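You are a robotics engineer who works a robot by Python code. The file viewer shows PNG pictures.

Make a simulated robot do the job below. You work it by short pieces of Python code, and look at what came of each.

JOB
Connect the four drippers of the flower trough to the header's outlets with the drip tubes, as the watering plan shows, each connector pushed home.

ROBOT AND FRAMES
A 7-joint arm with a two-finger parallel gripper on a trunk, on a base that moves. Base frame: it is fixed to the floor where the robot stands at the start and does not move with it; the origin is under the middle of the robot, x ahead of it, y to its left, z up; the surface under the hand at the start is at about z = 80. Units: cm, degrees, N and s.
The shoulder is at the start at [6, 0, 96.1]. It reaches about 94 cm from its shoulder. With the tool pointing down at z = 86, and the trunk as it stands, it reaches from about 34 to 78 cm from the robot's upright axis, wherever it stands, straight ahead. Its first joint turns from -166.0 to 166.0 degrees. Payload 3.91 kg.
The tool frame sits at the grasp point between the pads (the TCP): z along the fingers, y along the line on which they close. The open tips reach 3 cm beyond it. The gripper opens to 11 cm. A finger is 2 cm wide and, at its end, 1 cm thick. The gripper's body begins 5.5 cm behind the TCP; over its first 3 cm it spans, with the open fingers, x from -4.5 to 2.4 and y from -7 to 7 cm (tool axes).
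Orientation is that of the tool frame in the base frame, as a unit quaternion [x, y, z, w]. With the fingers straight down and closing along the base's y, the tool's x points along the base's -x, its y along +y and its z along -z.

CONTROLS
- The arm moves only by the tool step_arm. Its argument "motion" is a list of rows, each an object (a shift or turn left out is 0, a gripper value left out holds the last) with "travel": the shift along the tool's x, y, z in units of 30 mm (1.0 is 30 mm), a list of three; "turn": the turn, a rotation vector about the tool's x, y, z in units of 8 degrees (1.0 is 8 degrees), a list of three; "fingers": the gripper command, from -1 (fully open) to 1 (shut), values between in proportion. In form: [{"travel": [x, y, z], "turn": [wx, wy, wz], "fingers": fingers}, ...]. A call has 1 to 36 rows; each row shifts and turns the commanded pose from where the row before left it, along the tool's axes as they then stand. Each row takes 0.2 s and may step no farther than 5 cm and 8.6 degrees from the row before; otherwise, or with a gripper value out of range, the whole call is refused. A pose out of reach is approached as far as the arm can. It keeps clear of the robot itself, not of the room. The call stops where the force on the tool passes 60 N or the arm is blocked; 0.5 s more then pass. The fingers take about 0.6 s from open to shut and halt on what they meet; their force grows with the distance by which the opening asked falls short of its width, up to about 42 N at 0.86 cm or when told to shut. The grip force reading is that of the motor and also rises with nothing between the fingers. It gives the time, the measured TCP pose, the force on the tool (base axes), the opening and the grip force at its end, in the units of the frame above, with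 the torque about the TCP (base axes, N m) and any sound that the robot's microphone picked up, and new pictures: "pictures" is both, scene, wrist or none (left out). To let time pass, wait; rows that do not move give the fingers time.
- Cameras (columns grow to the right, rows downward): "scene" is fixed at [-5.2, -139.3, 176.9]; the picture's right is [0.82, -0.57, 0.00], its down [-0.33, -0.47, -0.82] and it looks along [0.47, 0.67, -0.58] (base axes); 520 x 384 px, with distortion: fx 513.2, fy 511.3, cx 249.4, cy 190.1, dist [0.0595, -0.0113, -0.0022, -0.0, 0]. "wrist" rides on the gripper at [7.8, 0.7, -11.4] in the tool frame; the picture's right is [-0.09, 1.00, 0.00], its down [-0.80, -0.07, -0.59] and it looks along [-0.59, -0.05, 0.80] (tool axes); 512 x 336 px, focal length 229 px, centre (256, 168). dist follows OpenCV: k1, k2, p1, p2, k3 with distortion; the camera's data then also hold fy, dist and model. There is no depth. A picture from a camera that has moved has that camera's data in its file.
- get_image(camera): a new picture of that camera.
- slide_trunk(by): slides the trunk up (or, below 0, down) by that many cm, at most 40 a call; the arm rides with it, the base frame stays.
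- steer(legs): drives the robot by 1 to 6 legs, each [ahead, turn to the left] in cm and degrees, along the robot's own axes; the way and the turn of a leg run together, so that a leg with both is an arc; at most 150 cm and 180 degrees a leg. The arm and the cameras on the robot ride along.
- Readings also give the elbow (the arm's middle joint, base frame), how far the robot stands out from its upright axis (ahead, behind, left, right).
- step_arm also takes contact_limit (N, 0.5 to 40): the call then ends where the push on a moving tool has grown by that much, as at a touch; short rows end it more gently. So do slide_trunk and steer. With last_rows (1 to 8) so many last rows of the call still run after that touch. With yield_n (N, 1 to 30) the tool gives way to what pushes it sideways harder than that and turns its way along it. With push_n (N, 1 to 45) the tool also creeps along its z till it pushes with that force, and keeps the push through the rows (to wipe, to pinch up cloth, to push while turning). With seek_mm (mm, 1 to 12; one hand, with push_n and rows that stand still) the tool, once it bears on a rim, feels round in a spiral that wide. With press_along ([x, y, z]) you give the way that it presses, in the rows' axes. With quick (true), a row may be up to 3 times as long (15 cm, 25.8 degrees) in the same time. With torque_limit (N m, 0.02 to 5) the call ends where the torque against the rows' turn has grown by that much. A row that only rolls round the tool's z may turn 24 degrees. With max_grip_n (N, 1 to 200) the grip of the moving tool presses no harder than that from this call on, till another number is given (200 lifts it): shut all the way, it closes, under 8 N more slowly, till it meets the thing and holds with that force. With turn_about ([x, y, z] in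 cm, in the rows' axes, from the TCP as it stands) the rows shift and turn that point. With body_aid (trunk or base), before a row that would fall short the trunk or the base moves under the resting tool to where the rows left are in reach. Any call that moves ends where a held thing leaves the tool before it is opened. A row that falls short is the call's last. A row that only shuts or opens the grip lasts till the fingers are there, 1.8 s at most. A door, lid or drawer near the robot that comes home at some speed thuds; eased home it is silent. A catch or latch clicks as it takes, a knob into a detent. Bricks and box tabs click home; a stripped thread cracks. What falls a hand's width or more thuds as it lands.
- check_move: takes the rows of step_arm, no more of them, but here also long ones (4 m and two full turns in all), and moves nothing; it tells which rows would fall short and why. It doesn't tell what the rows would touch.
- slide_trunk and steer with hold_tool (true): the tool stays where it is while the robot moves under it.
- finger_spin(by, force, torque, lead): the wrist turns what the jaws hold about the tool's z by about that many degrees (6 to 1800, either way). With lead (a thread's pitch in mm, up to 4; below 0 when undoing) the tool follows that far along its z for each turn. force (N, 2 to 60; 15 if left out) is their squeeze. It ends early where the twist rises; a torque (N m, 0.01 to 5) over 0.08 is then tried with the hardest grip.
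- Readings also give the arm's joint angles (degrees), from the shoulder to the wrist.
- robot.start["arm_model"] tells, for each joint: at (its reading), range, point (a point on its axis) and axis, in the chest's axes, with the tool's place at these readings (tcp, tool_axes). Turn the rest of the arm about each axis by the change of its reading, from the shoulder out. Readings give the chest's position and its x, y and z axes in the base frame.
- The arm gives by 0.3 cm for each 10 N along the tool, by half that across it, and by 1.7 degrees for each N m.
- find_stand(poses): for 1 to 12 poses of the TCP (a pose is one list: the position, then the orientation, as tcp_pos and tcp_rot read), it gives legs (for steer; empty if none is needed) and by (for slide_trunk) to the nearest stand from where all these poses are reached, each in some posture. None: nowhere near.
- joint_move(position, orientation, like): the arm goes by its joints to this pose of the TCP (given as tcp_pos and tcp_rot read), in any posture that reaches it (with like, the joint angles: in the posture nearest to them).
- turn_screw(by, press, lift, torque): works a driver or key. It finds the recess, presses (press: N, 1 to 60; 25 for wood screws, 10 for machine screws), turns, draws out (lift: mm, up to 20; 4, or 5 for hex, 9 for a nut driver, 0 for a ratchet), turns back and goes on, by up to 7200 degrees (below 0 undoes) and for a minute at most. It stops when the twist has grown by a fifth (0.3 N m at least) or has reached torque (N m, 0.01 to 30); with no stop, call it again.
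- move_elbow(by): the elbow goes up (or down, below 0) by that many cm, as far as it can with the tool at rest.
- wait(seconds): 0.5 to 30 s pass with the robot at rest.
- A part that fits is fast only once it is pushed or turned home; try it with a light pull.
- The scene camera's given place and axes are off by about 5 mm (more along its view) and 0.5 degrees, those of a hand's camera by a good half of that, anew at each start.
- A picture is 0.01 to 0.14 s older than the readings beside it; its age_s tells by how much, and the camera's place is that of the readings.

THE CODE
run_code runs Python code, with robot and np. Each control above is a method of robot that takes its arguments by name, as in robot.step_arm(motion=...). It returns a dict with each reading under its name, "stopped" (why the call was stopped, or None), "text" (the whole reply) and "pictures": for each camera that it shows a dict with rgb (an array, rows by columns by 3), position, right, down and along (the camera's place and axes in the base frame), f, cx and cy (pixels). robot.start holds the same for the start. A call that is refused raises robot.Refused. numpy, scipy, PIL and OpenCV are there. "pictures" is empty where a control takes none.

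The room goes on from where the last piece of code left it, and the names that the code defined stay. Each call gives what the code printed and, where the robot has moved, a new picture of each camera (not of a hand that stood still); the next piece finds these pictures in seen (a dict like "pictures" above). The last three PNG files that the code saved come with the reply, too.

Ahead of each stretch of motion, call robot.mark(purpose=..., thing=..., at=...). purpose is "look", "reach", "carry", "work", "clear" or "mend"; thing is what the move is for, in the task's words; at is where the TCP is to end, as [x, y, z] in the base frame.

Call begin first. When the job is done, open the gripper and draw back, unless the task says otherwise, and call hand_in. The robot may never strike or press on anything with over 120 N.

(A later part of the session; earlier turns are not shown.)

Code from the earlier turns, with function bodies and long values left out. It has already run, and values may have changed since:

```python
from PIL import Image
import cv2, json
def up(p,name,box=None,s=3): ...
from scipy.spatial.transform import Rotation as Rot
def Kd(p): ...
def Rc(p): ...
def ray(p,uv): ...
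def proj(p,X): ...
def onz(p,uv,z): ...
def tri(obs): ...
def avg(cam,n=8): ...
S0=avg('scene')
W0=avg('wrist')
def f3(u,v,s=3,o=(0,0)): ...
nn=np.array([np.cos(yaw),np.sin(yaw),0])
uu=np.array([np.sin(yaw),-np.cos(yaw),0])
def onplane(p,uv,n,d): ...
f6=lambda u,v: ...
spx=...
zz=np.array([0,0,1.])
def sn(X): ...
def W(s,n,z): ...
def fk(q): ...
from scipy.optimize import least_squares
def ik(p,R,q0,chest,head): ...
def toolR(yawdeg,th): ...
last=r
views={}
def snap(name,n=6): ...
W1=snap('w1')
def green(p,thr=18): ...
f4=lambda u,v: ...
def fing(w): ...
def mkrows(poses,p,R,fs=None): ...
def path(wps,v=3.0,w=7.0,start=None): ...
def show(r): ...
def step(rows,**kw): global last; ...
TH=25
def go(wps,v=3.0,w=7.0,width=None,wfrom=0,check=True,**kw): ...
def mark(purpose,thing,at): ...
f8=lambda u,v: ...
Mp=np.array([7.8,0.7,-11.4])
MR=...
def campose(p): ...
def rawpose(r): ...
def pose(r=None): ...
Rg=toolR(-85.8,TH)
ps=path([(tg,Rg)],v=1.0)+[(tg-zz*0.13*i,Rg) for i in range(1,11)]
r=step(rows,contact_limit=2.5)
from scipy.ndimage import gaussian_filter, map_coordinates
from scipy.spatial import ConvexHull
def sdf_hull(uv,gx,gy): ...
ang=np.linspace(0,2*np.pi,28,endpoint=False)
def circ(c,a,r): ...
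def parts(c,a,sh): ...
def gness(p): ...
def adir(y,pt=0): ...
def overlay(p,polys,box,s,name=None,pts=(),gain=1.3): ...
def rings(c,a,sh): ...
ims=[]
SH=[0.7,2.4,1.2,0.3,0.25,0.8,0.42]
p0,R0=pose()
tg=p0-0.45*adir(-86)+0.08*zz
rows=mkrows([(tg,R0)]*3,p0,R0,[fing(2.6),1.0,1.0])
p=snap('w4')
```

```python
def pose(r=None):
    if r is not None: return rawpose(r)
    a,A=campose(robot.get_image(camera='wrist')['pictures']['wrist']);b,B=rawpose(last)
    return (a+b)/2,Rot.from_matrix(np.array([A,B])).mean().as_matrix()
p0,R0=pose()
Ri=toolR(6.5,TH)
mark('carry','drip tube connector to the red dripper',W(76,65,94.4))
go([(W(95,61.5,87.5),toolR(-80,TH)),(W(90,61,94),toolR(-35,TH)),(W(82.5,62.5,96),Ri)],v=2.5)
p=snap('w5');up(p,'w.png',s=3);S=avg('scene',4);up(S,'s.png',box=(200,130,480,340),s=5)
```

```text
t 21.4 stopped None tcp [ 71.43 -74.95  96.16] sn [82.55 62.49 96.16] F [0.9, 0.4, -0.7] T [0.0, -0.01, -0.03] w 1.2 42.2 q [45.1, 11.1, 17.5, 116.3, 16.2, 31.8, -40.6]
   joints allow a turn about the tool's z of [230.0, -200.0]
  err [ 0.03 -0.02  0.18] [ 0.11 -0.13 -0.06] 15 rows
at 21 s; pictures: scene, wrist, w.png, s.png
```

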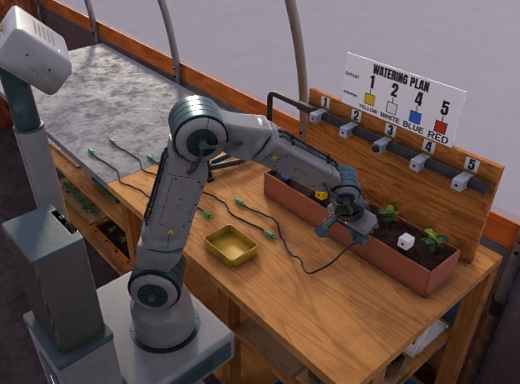

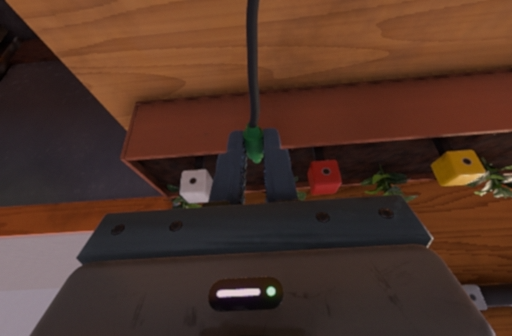

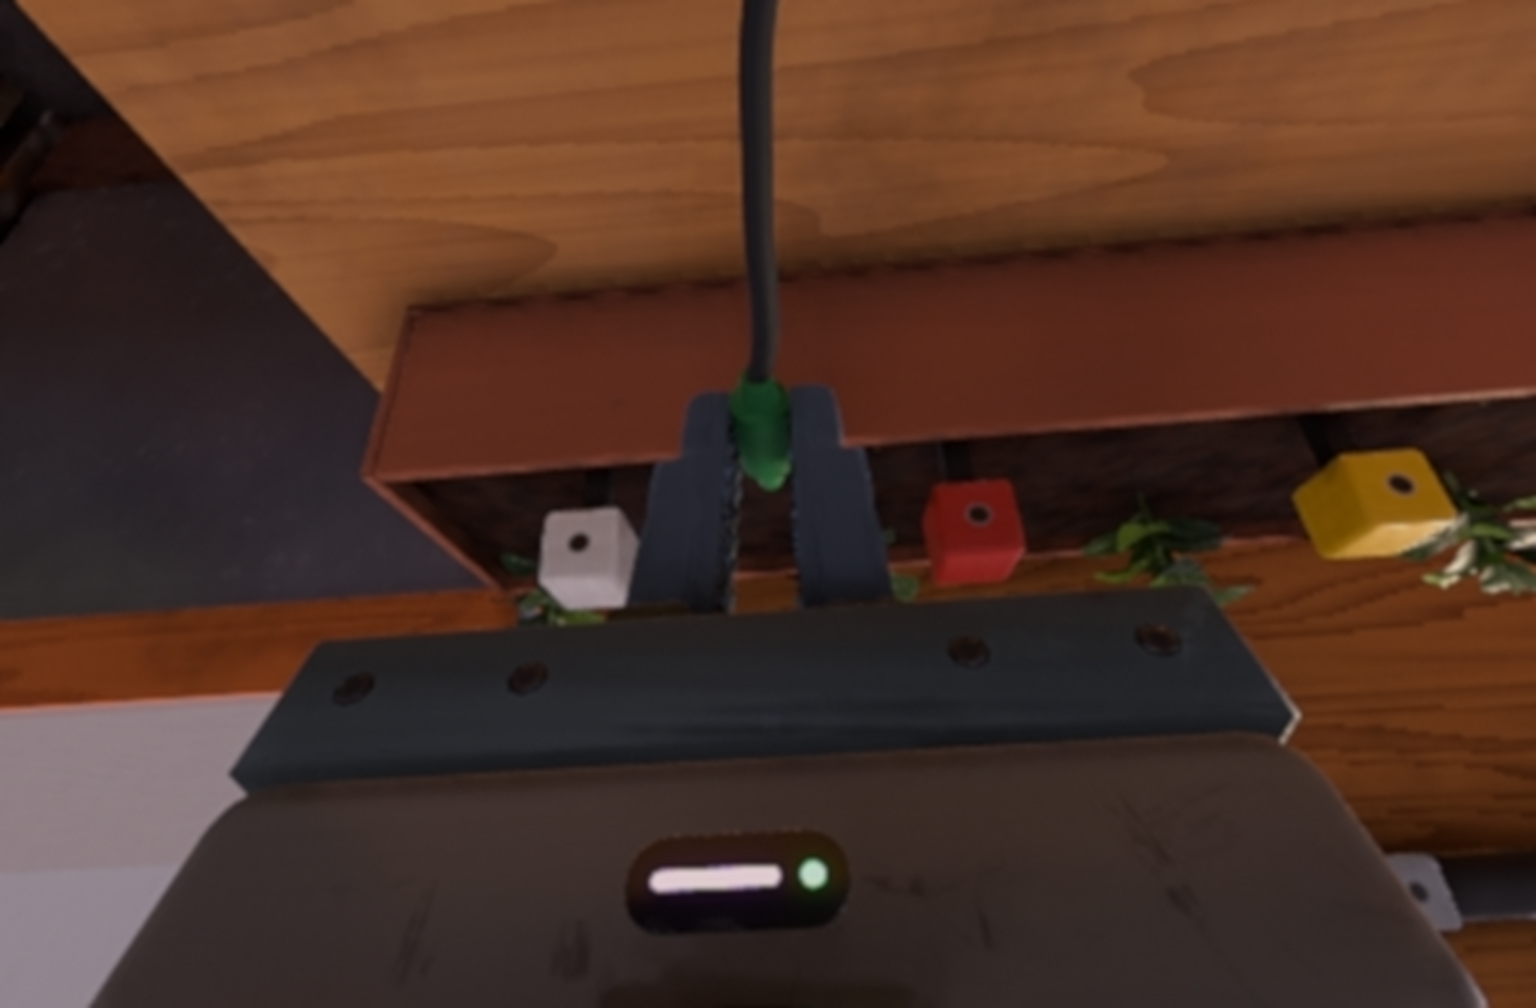

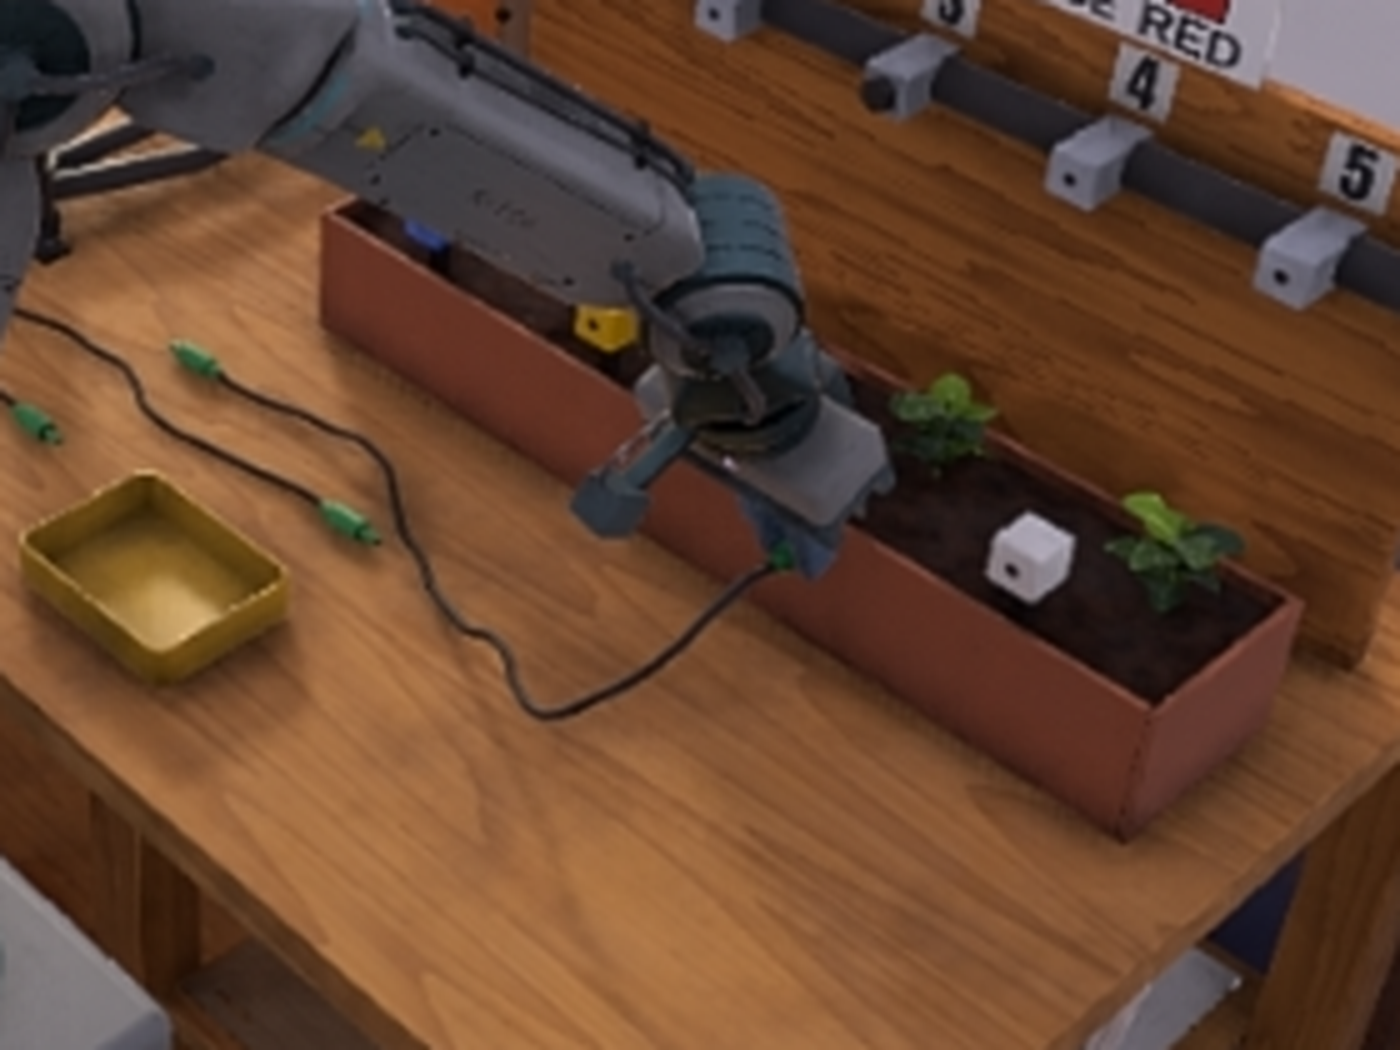

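```python
def hole(p,uv,rad,it=4):
    a=np.asarray(p['rgb'],float);uv=np.array(uv,float)
    g=np.arange(-rad-1,rad+1.01,0.25);gx,gy=np.meshgrid(g,g);rr=np.hypot(gx,gy)
    for i in range(it):
        v=np.stack([map_coordinates(a[...,c],[gy+uv[1],gx+uv[0]],order=1) for c in range(3)],-1)
        bg=np.median(v[(rr>rad-0.5)&(rr<rad+0.5)],0);ch=np.argmax(bg);d=bg[ch]-v[...,ch]
        w=np.clip(d-0.45*d[rr<rad].max(),0,None)*(rr<rad);uv=uv+np.array([(w*gx).sum(),(w*gy).sum()])/w.sum()
    return uv
W0['tcp']=rawpose(robot.start);views['w0']=W0
for n in ('w0','w1','w2'):
    a,A=campose(views[n]);b,B=views[n]['tcp'];views[n]['tcp']=((a+b)/2,Rot.from_matrix(np.array([A,B])).mean().as_matrix())
views['w3']['tcp']=(W(96.4,62.02,83.22),views['w3']['tcp'][1]);views['w4']['tcp']=(W(95.95,62.08,83.26),views['w4']['tcp'][1])
OBS=[]
for k,uv in spx.items(): OBS.append(('S',k,hole(S0,uv,2.2),0.25))
for k,uv in {'white':f4(277,706),'red':f4(554,689),'blue':f4(1130,653)}.items(): OBS.append(('w1',k,hole(W1,uv,2.8),0.25))
for k,uv in {'white':f3(579,542),'red':f3(978,514),'yellow':f3(1401,484),'o2':f3(1418,890)}.items(): OBS.append(('w5',k,hole(views['w5'],uv,5),0.2))
OBS+=[('S','tBR',f6(987,1247),.6),('w2','tBR',f3(1092,270),1),('w5','tBR',f3(409,308),.8),('w3','tBR',np.array([385,135.]),1.2),
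      ('S','tBL',f6(25,628),.7),('w1','tBL',f4(1163,519),.8),
      ('S','tTR',f6(1022,1093),.6),('w2','tTR',f3(1197,568),1.2),('w5','tTR',f3(361,475),.8),('w1','tTR',f4(130,680),1),
      ('S','tTL',f6(25,497),.6),('w1','tTL',f4(1264,598),.8),('w0','tTL',f3(652,606),2),
      ('S','corner',f3(324,553),.7),('w0','corner',f3(1110,106),.6),
      ('w2','Dm',f8(572,100),.5),('w3','Dm',f8(633,490),.5),('w4','Dm',f8(620,505),1.5)]
gs={'S':green(S0),'w0':green(W0),'w1':green(W1)}
def nearest(v,X):
    q=S0 if v=='S' else views[v];uv=proj(q,X);c=min((g[0] for g in gs[v]),key=lambda c:np.linalg.norm(c-uv));return c if np.linalg.norm(c-uv)<6 else None
for k,X in {'cA+':(-21.8,42.9),'cB+':(-23.3,52.3),'cA-':(37.3,41.9),'cC+':(-4,56.5),'cB-':(36,51.5),'cD+':(38.3,63.5),'cD-':(97.6,62.2),'cC-':(55.6,59.3)}.items():
    for v in gs:
        c=nearest(v,W(*X,80.7))
        if c is not None: OBS.append((v,k,c,0.6))
ZPRI={k:(80.75,0.12) for k in ('cA-','cB-','cD+','cD-','cC-','Dm')};ZPRI.update({'tBR':(80.05,.15),'tBL':(80.05,.15),'corner':(80.05,.15)})
FING=[((0.9,-1.99,3),f8(383,499)),((0.9,1.99,3),f8(860,461)),((0.9,-5.5,3),f3(527,409)),((0.9,5.5,3),f3(1001,368)),((-0.9,-5.5,3),f3(549,470)),((-0.9,5.5,3),f3(992,432))]
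def camat(tp,tR,m,base=None):
    q=dict(base or {'f':229.2,'cx':256.,'cy':168.});C=Rot.from_rotvec(np.radians(m[3:6])).as_matrix()@MR@tR.T
    q.update(position=tp+tR@(Mp+m[:3]),right=C[0],down=C[1],along=C[2],f=229.2*(1+m[6]/100));return q
def scam(m):
    q=dict(S0);C=Rot.from_rotvec(np.radians(m[3:6])).as_matrix()@Rc(S0);q.update(position=S0['position']+Rc(S0).T@m[:3],right=C[0],down=C[1],along=C[2]);return q
def qproj(q,X):
    if 'dist' in q: return proj(q,X)
    d=X-q['position'];z=d@q['along'];return np.array([q['cx']+q['f']*(d@q['right'])/z,q['cy']+q['f']*(d@q['down'])/z])
PTS={};EXTRA=[]
def BA(verbose=True):
    global MO,SC,CAM,VP
    vs=sorted({o[0] for o in OBS}-{'S'});ks=sorted({o[1] for o in OBS})
    for k in ks:
        if k not in PTS:
            ob=[(S0 if o[0]=='S' else views[o[0]],o[2]) for o in OBS if o[1]==k]
            PTS[k]=onplane(S0,spx[k],nn,85.5 if k[0]=='o' else 72) if k in spx else (onz(*ob[0],ZPRI[k][0]) if k in ZPRI else tri(ob)[0])
    x0=np.r_[np.zeros(13+6*len(vs)),np.concatenate([PTS[k] for k in ks])]
    def unpack(x):
        vp={};cams={'S':scam(x[7:13])}
        for i,v in enumerate(vs):
            d=x[13+6*i:19+6*i];tp,tR=views[v]['tcp'];vp[v]=(tp+d[:3],Rot.from_rotvec(np.radians(d[3:])).as_matrix()@tR);cams[v]=camat(*vp[v],x[:7],views[v])
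        return cams,dict(zip(ks,x[13+6*len(vs):].reshape(-1,3))),vp
    def res(x):
        cams,pts,vp=unpack(x)
        r=[(qproj(cams[v],pts[k])-uv)/s for v,k,uv,s in OBS]
        r+=[x[:7]/[.3,.3,.3,.3,.3,.3,.3],x[7:13]/[.5,.5,1,.5,.5,.5],x[13:13+6*len(vs)]/np.tile([.08,.08,.08,.1,.1,.1],len(vs))]
        r+=[[(pts[k][2]-z)/s] for k,(z,s) in ZPRI.items() if k in pts]
        c0=camat(np.zeros(3),np.eye(3),x[:7]);r+=[(qproj(c0,np.array(X))-uv)/[1,2.5] for X,uv in FING]
        for grp,fr in ((('blue','yellow','red','white'),(1/3,2/3)),(('o1','o2','o4','o5'),(.25,.75))):
            g=[pts[k] for k in grp];r+=[[(y[2]-g[0][2])/0.04 for y in g[1:]],[nn@(g[3]-g[0])/0.3]]
            r+=[sn(g[i+1]-g[0]-fr[i]*(g[3]-g[0]))[:2]/[.05,.05] for i in (0,1)]
        for f in EXTRA: r.append(f(pts,vp,x))
        return np.concatenate(r)
    s=least_squares(res,x0,loss='soft_l1',f_scale=2);CAM,pts,VP=unpack(s.x);PTS.update(pts);MO=s.x[:7];SC=s.x[7:13]
    sd=np.sqrt(np.diag(np.linalg.inv(s.jac.T@s.jac)))
    if verbose:
        print('mount',MO,sd[:7]);print('scene',SC,'cost',round(s.cost,1))
        for i,k in enumerate(ks):
            if k in spx or k=='Dm': print(k,sn(pts[k]),sd[13+6*len(vs)+3*i:][:3])
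        for (v,k,uv,sg),e in zip(OBS,s.fun[:2*len(OBS)].reshape(-1,2)):
            if np.abs(e).max()>2.2: print('  big',v,k,e*sg)
BA()
for v in ('w3','w4'): print(v,sn(VP[v][0]),sn(PTS['Dm']-VP[v][0]))
def cube(k,h=1.3,d=2.6,yw=6.5):
    a=adir(yw);b=np.cross(a,zz);c=PTS[k];f=np.array([c+h*(i*b+j*zz) for i,j in ((1,1),(1,-1),(-1,-1),(-1,1))]);return [f,f+d*a,circ(c,a,0.32)]
overlay(CAM['w5'],cube('red')+cube('white')+cube('yellow'),(170,135,500,215),5,'o.png');
```

```text
code14:67: RuntimeWarning: invalid value encountered in sqrt
  sd=np.sqrt(np.diag(np.linalg.inv(s.jac.T@s.jac)))
mount [ 0.44  0.09 -0.05  0.18 -0.22  0.07 -0.08] [0.09 0.05 0.09 0.17 0.13 0.12 0.27]
scene [ 0.16  0.   -0.13 -0.25  0.18 -0.12] cost 68.2
Dm [96.18 62.19 80.72] [0.06 0.16 0.11]
blue [47.85 71.52 92.39] [0.15 0.16 0.11]
o1 [ 44.36  86.52 104.78] [0.21 0.23 0.14]
o2 [ 56.38  86.44 104.78] [0.2  0.19 0.13]
o4 [ 80.49  86.32 104.78] [0.21 0.15 0.14]
o5 [ 92.53  86.25 104.78] [0.23 0.15 0.14]
red [75.81 71.51 92.4 ] [0.13 0.08 0.11]
white [89.79 71.51 92.39] [0.13 0.09 0.11]
yellow [61.86 71.56 92.39] [0.13 0.12 0.11]
  big S blue [ 3.87 -0.76]
  big w0 tTL [ 0.34 21.66]
w3 [96.36 62.04 83.16] [-0.18  0.15 -2.44]
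w4 [95.97 62.12 83.28] [ 0.22  0.07 -2.56]
at 21 s; pictures: o.png
```

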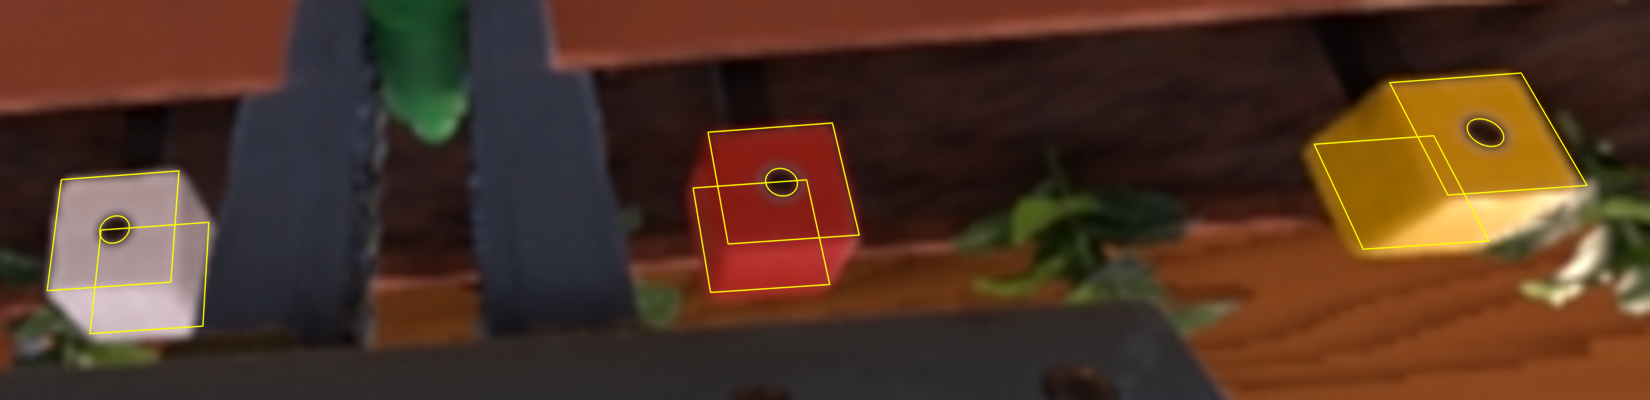

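```python
OBS[:]=[o for o in OBS if (o[0],o[1]) not in (('S','blue'),('w0','tTL'))]+[('S','blue',spx['blue'],0.4)]
EXTRA.append(lambda pts,vp,x:[(np.linalg.norm(pts['white']-pts['blue'])-42)/0.1,(np.linalg.norm(pts['o5']-pts['o1'])-48)/0.1])
BA()
TIPA,TIPH=3.82,-2.55
def tcp_for(k,gap): return PTS[k]-(TIPA+gap)*nn-TIPH*zz
tg=tcp_for('red',1.7)
mark('carry','drip tube connector to the red dripper',tg)
go([(tg,Ri)],v=2)
p=snap('w6');q=camat(*p['tcp'],MO,p)
c=p['tcp'][0]+(TIPA-3.6)*nn+TIPH*zz
overlay(q,cube('red')+rings(c,nn,SH),(216,115,296,205),12,'o.png',gain=1.6);overlay(q,[],(216,115,296,205),12,'w.png',gain=1.8);
```

```text
mount [ 0.44  0.08 -0.06  0.2  -0.26  0.02 -0.1 ] [0.09 0.05 0.09 0.17 0.13 0.12 0.26]
scene [ 0.23 -0.11 -0.06 -0.2   0.21 -0.1 ] cost 16.9
Dm [96.19 62.19 80.72] [0.06 0.16 0.11]
blue [47.82 71.66 92.43] [0.13 0.11 0.1 ]
o1 [ 44.49  86.33 104.85] [0.17 0.16 0.13]
o2 [ 56.48  86.28 104.85] [0.16 0.15 0.13]
o4 [ 80.51  86.19 104.84] [0.18 0.15 0.14]
o5 [ 92.51  86.14 104.84] [0.2  0.15 0.14]
red [75.81 71.52 92.43] [0.1  0.08 0.1 ]
white [89.78 71.47 92.44] [0.11 0.09 0.09]
yellow [61.82 71.6  92.42] [0.11 0.1  0.1 ]
t 22.7 stopped None tcp [ 74.17 -68.08  94.86] sn [76.04 65.99 94.86] F [0.5, 0.1, 0.8] T [-0.02, -0.05, -0.02] w 1.2 42.1 q [33.7, 12.9, 16.7, 116.4, 8.6, 27.5, -24.8]
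   joints allow a turn about the tool's z of [240.0, -210.0]
  err [ 0.03 -0.21 -0.14] [ 0.15 -0.13 -0.15] 4 rows
at 23 s; pictures: scene, wrist, o.png, w.png
```

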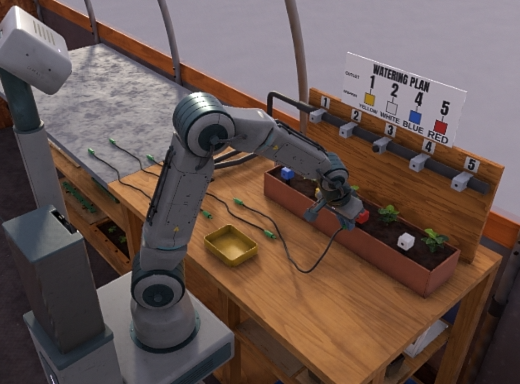

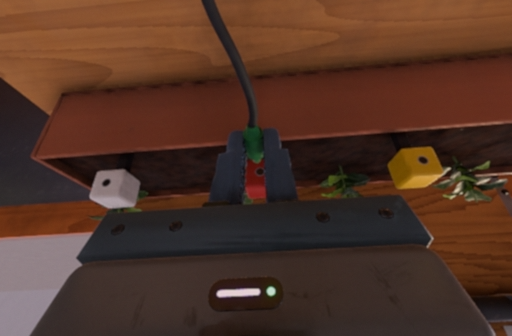

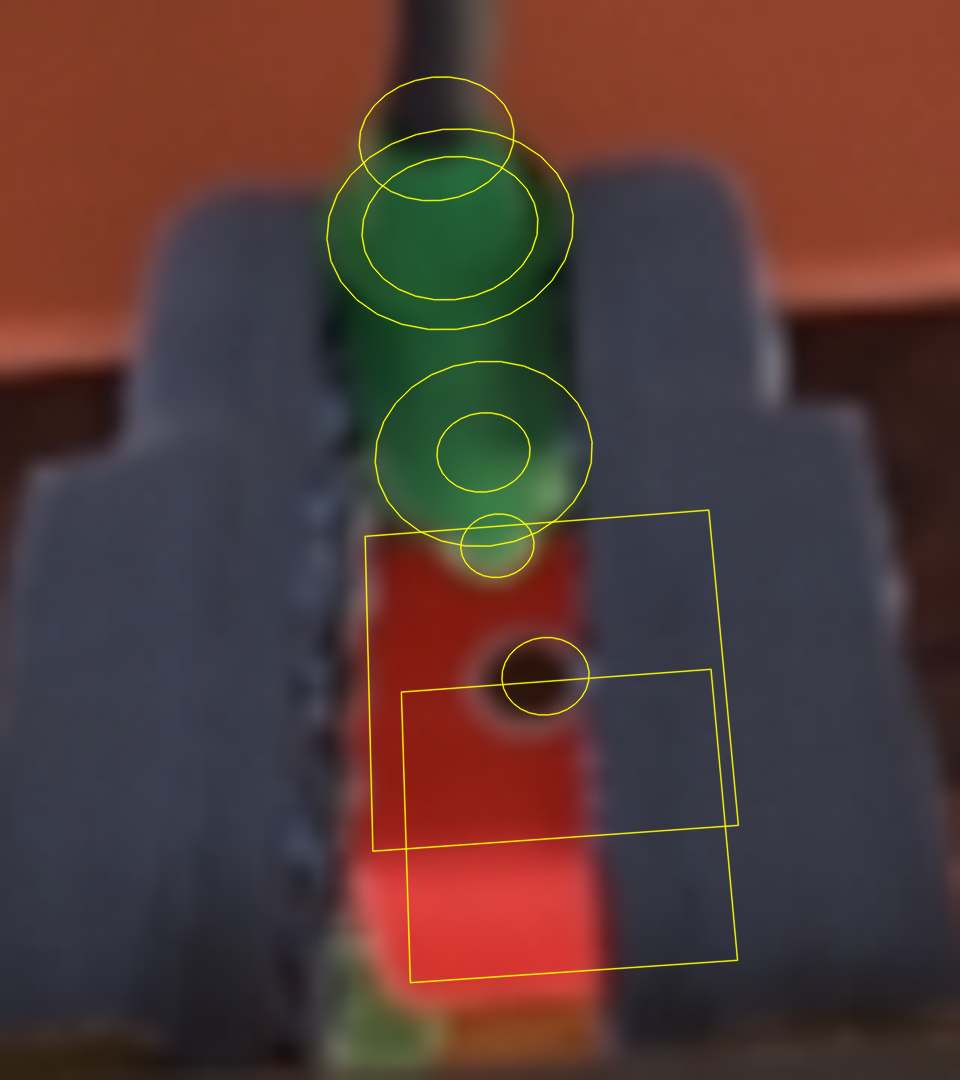

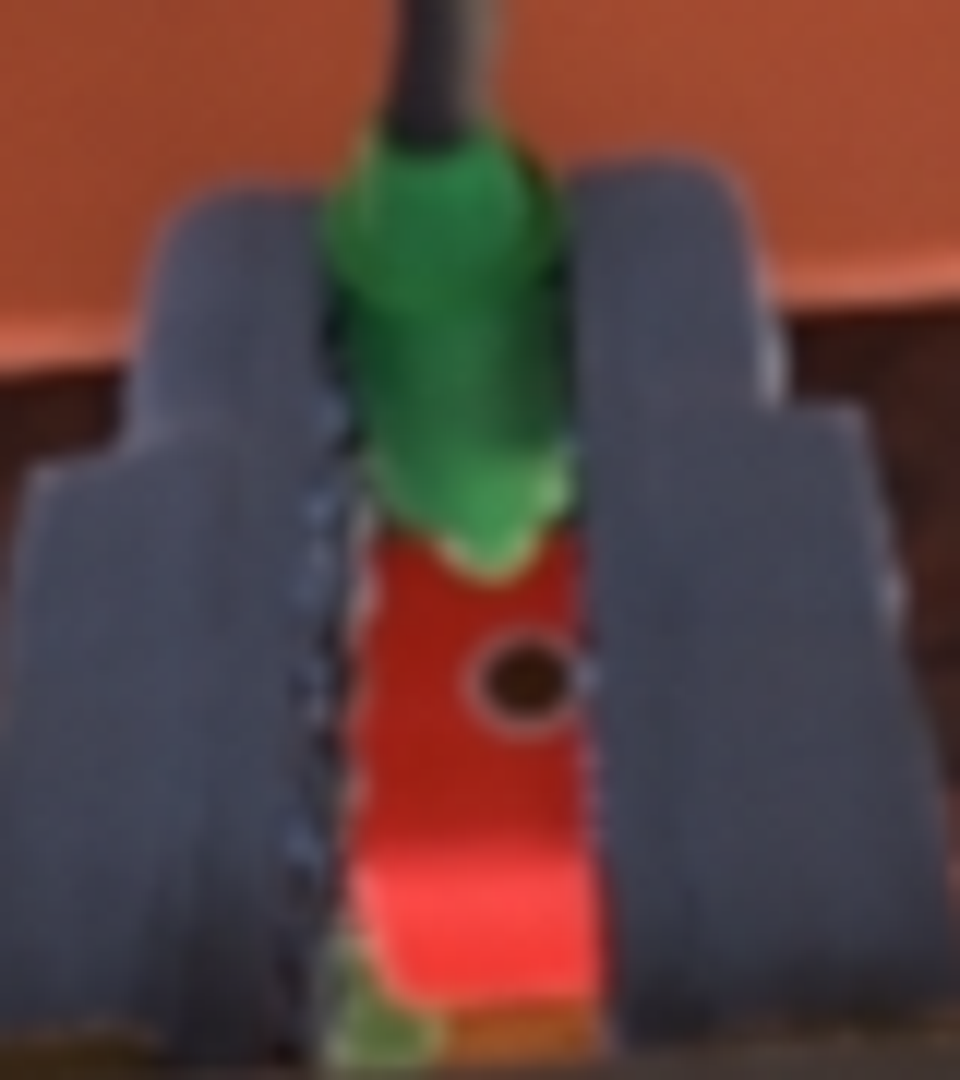

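```python
def addholes(v,keys,rad=5,sg=0.2):
    q=camat(*views[v]['tcp'],MO,views[v])
    for k in keys:
        u0=proj(q,PTS[k]);u=hole(q,u0,rad);print(k,u,u-u0);OBS.append((v,k,u,sg))
f12=lambda u,v:f3(u,v,12,(216,115))
addholes('w6',['white','yellow']);OBS.append(('w6','red',f12(526,680),0.2));print(f12(526,680),hole(views['w6'],f12(526,680),4.5))
BA()
tp,tR=VP['w6'];tip=tp+TIPA*nn+TIPH*zz+0.04*uu
d=PTS['red']-tip;print('hole - tip',sn(d))
assert abs(d@uu)<0.35 and abs(d[2])<0.35
p0,R0=pose();face=p0+d
ps=[(face-1.0*nn,R0),(face-0.5*nn,R0)]+[(face+x*nn,R0) for x in np.arange(-0.25,1.5,0.2)]
mark('work','connector into the red dripper',face+1.2*nn)
r=step(mkrows(ps,p0,R0),contact_limit=10);print(r['text']);print('depth',sn(pose()[0]-face))
p=snap('w7');overlay(p,[],(216,115,296,205),12,'w.png',gain=1.8);
```

```text
white [105.75 182.28] [-1.45  0.31]
yellow [422.6 159.8] [-2.23  0.74]
[259.38 171.21] [259.76 171.22]
mount [ 0.45  0.09 -0.06  0.24 -0.24  0.   -0.08] [0.08 0.05 0.09 0.16 0.12 0.11 0.25]
scene [ 0.22 -0.13 -0.1  -0.19  0.18 -0.12] cost 18.1
Dm [96.22 62.19 80.71] [0.06 0.16 0.11]
blue [47.88 71.71 92.45] [0.12 0.1  0.09]
o1 [ 44.58  86.37 104.87] [0.16 0.15 0.12]
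o2 [ 56.56  86.31 104.87] [0.15 0.14 0.12]
o4 [ 80.59  86.21 104.87] [0.17 0.14 0.13]
o5 [ 92.59  86.15 104.86] [0.19 0.14 0.13]
red [75.87 71.55 92.44] [0.09 0.07 0.09]
white [89.84 71.48 92.45] [0.09 0.08 0.09]
yellow [61.89 71.64 92.44] [0.1  0.09 0.09]
hole - tip [-0.12  1.74  0.16]
t 25.9 stopped None tcp [ 76.93 -67.56  94.96] sn [75.83 68.79 94.96] F [-8.0, -0.6, 1.0] T [0.0, 0.18, 0.04] w 1.2 41.6 q [30.6, 16.4, 15.3, 111.1, 5.6, 29.5, -20.8]
   joints allow a turn about the tool's z of [240.0, -210.0]
t: 25.9
tcp_pos: [76.93, -67.56, 94.96]
tcp_rot: [-0.054, 0.975, 0.013, 0.214]
wrist_force: [-8.0, -0.6, 1.0]
wrist_torque: [0.0, 0.18, 0.04]
gripper_width: 1.2
gripper_force: 41.6
joint angles: [30.6, 16.4, 15.3, 111.1, 5.6, 29.5, -20.8]
elbow: [38.35, -65.07, 131.71]
joints allow a turn about the tool's z of: [240.0, -210.0]
trunk travel left (down, up): [-40.6, 20.4]
robot x, y, heading: [19.07, -60.86, 6.6]
stands out: [58.8, 25.8, 25.8, 25.8]
chest position: [19.1, -60.69, 96.12]
chest axes: [[0.9934, 0.1144, 0.0008], [-0.1144, 0.9934, -0.0001], [-0.0008, 0.0, 1.0]]
depth [-0.11  1.01 -0.05]
at 26 s; pictures: scene, wrist, w.png
```

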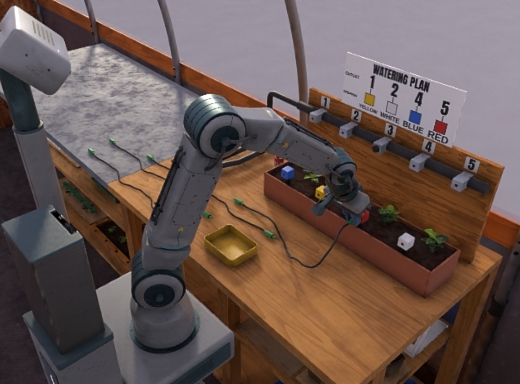

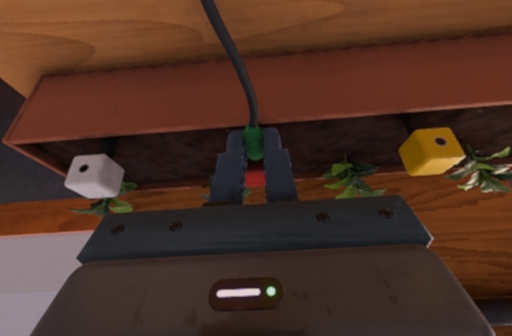

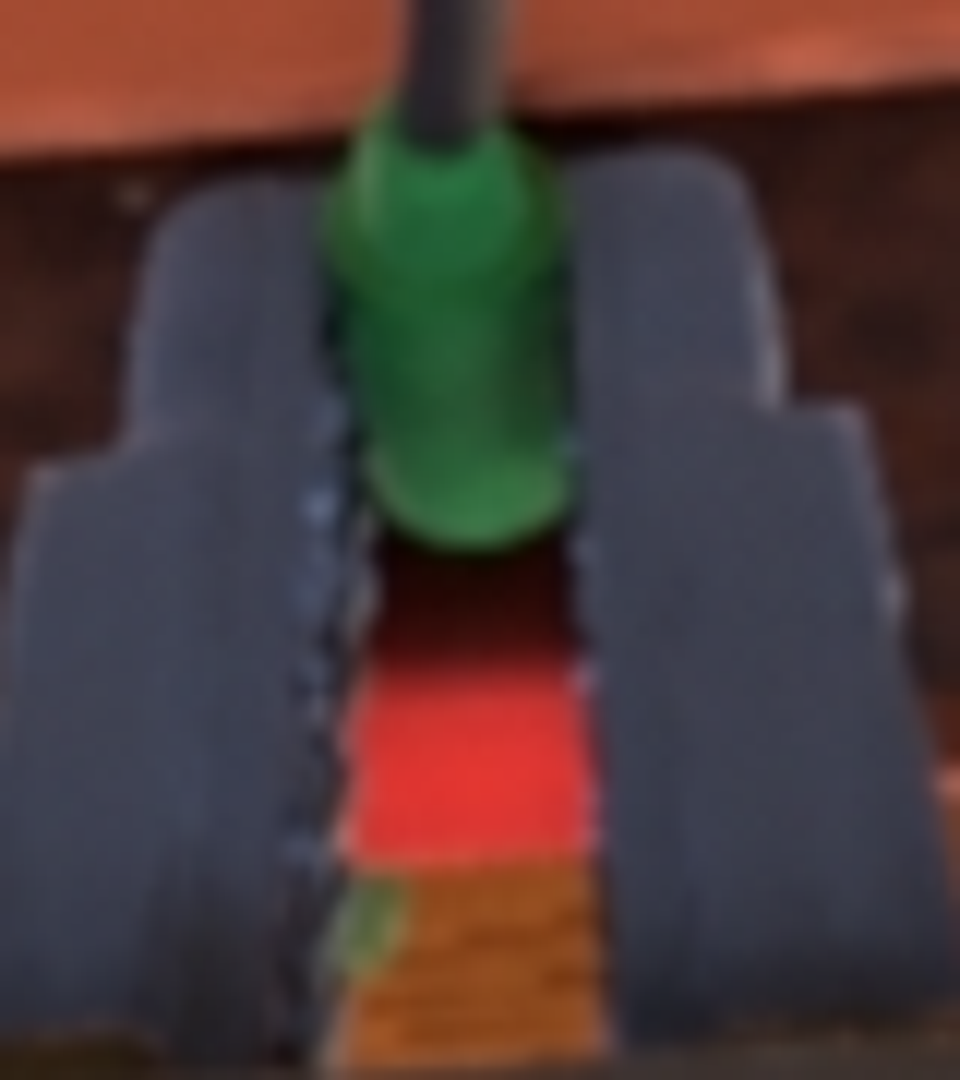

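```python
def locate(v,keys,rad=5,manual={}):
    # hand position from the seen holes, orientation from the readings
    tp,tR=views[v]['tcp'];q=camat(tp,tR,MO,views[v]);uv={k:hole(q,proj(q,PTS[k]),rad) for k in keys};uv.update(manual)
    f=lambda d:np.r_[np.concatenate([(qproj(camat(tp+d[:3],Rot.from_rotvec(np.radians(d[3:])).as_matrix()@tR,MO),PTS[k])-u)/0.2 for k,u in uv.items()]),d[:3]/0.3,d[3:]/0.08]
    s=least_squares(f,np.zeros(6));return tp+s.x[:3]
def rel(v,k,keys,**kw):
    x=locate(v,keys,**kw);print(v,'tip - hole',sn(x+TIPA*nn+TIPH*zz-PTS[k]),'vs reading',sn(views[v]['tcp'][0]+TIPA*nn+TIPH*zz-PTS[k]))
rel('w7','red',['white','yellow'])
def along(ds,f=None):
    R=pose()[1];rows=[{'travel':(R.T@nn*d/3).tolist()} for d in ds]
    return rows
r=step(along([0.1]*5),contact_limit=11);print(r['text'])
p=snap('w8');rel('w8','red',['white','yellow']);overlay(p,[],(216,115,296,205),12,'w.png',gain=1.8);
```

```text
w7 tip - hole [-0.04  0.91 -0.04] vs reading [-0.09  1.03 -0.05]
t 27.4 stopped None tcp [ 77.35 -67.55  94.85] sn [75.87 69.21 94.85] F [-8.7, -1.3, -0.4] T [0.01, 0.25, 0.02] w 1.2 41.6 q [30.0, 17.1, 15.0, 110.1, 5.1, 29.9, -20.3]
   joints allow a turn about the tool's z of [240.0, -210.0]
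   heard snap
t: 27.4
tcp_pos: [77.35, -67.55, 94.85]
tcp_rot: [-0.054, 0.975, 0.013, 0.213]
wrist_force: [-8.7, -1.3, -0.4]
wrist_torque: [0.01, 0.25, 0.02]
gripper_width: 1.2
gripper_force: 41.6
joint angles: [30.0, 17.1, 15.0, 110.1, 5.1, 29.9, -20.3]
elbow: [38.89, -65.06, 131.28]
joints allow a turn about the tool's z of: [240.0, -210.0]
trunk travel left (down, up): [-40.6, 20.4]
robot x, y, heading: [19.08, -60.86, 6.6]
stands out: [59.3, 25.8, 25.8, 25.8]
chest position: [19.1, -60.69, 96.11]
chest axes: [[0.9934, 0.1145, 0.0008], [-0.1145, 0.9934, -0.0001], [-0.0008, 0.0, 1.0]]
heard: snap
w8 tip - hole [-0.04  1.42 -0.04] vs reading [-0.06  1.49 -0.15]
at 27 s; pictures: scene, wrist, w.png
```

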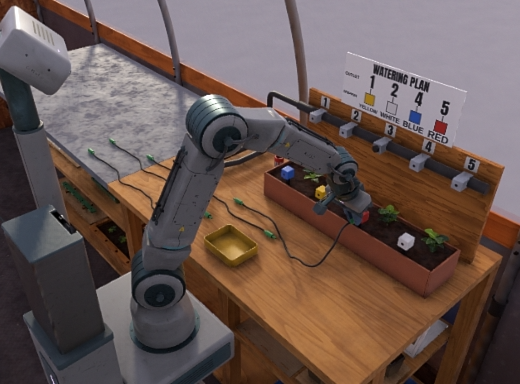

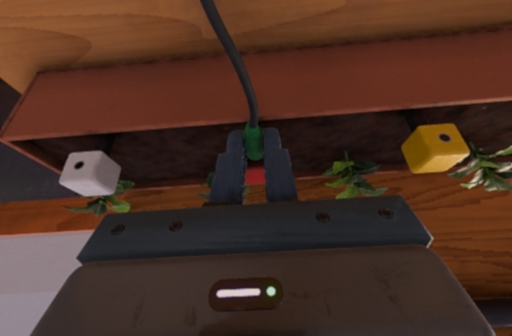

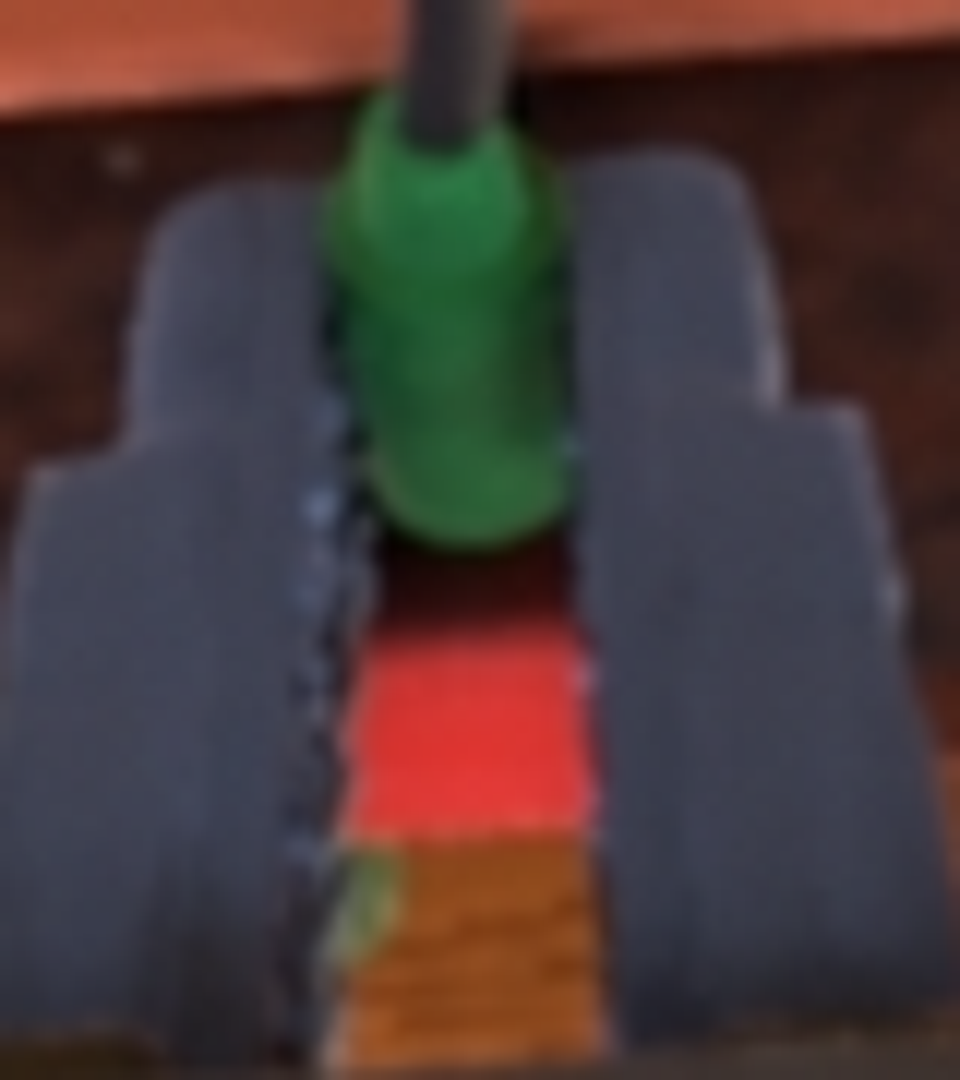

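```python
r=step(along([0.1]*3),contact_limit=9)
p=snap('w9');rel('w9','red',['white','yellow'])
```

```text
t 28.1 stopped None tcp [ 77.36 -67.55  94.86] sn [75.87 69.22 94.86] F [-14.2, -1.2, -0.5] T [-0.03, 0.28, -0.04] w 1.2 42.2 q [29.9, 17.2, 14.9, 109.9, 5.0, 30.2, -20.1]
   joints allow a turn about the tool's z of [240.0, -210.0]
w9 tip - hole [-0.04  1.46 -0.03] vs reading [-0.03  1.54 -0.05]
at 28 s; pictures: scene, wrist
```

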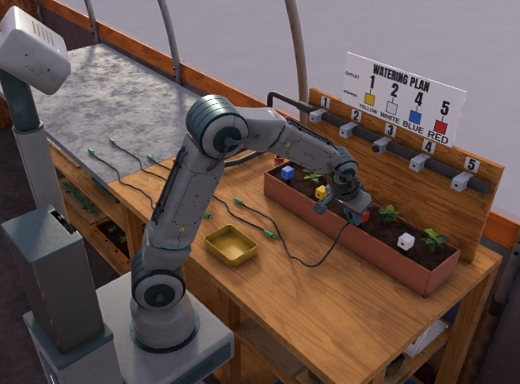

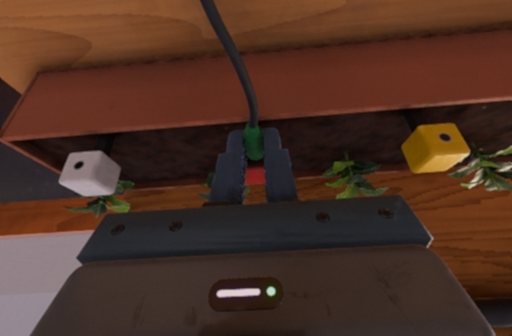

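```python
mark('work','light pull on the connector in the red dripper',pose()[0]-0.1*nn)
r=step(along([-0.4,-0.3,-0.2,0,0]))
p=snap('w10');rel('w10','red',['white','yellow'])
```

```text
t 29.2 stopped None tcp [ 77.32 -67.54  94.82] sn [75.86 69.18 94.82] F [4.6, -1.1, -1.3] T [-0.07, -0.03, -0.08] w 1.2 42.0 q [30.4, 16.6, 15.2, 111.0, 5.6, 28.8, -20.7]
   mean force [5.0, -1.15, -2.08]
   joints allow a turn about the tool's z of [240.0, -210.0]
w10 tip - hole [-0.04  1.41 -0.08] vs reading [-0.06  1.48 -0.15]
at 29 s; pictures: scene, wrist
```

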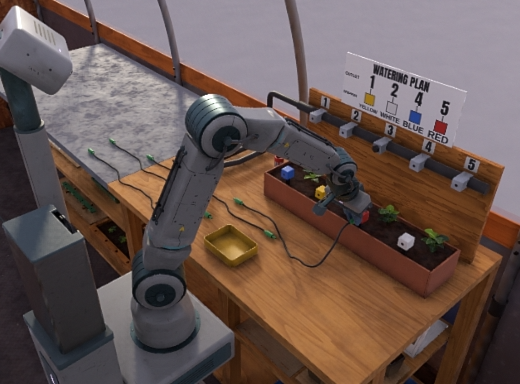

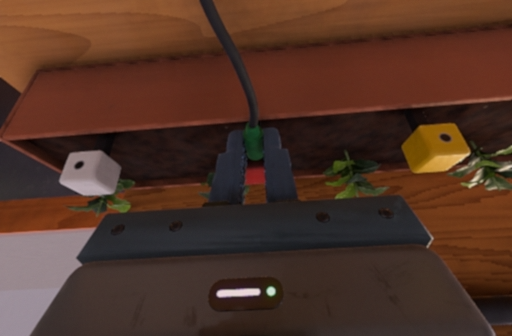

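```python
def release(relax=0.2,width=3.4):
    rows=along([relax,0]);rows[0]['fingers']=fing(width);rows[1]['fingers']=fing(width);return rows
def release_go(wps,relax=0.2,width=3.4,v=3.0,w=7.0):
    rows=release(relax,width)+mkrows(path(wps,v,w),*pose())
    assert len(rows)<=36,len(rows)
    c=robot.check_move(motion=rows)
    if c['text']!='every row is in reach': raise RuntimeError(c['text'])
    return step(rows)
p0,R0=pose();tg=W(68,60,103)
mark('clear','connector in the red dripper',tg)
release_go([(p0-1.2*nn+3*zz,Ri),(tg,toolR(6.5,15))])
p=snap('w11');up(p,'w.png',s=3);S=avg('scene',4);up(S,'s.png',box=(200,130,480,340),s=5)
```

```text
t 31.4 stopped None tcp [ 67.67 -60.75 103.1 ] sn [ 68.02  60.36 103.1 ] F [0.8, 0.6, 0.1] T [0.0, 0.0, -0.03] w 3.41 0.0 q [25.8, 0.2, 17.2, 114.4, 2.8, 50.6, -10.1]
   joints allow a turn about the tool's z of [180.0, -160.0]
at 31 s; pictures: scene, wrist, w.png, s.png
```

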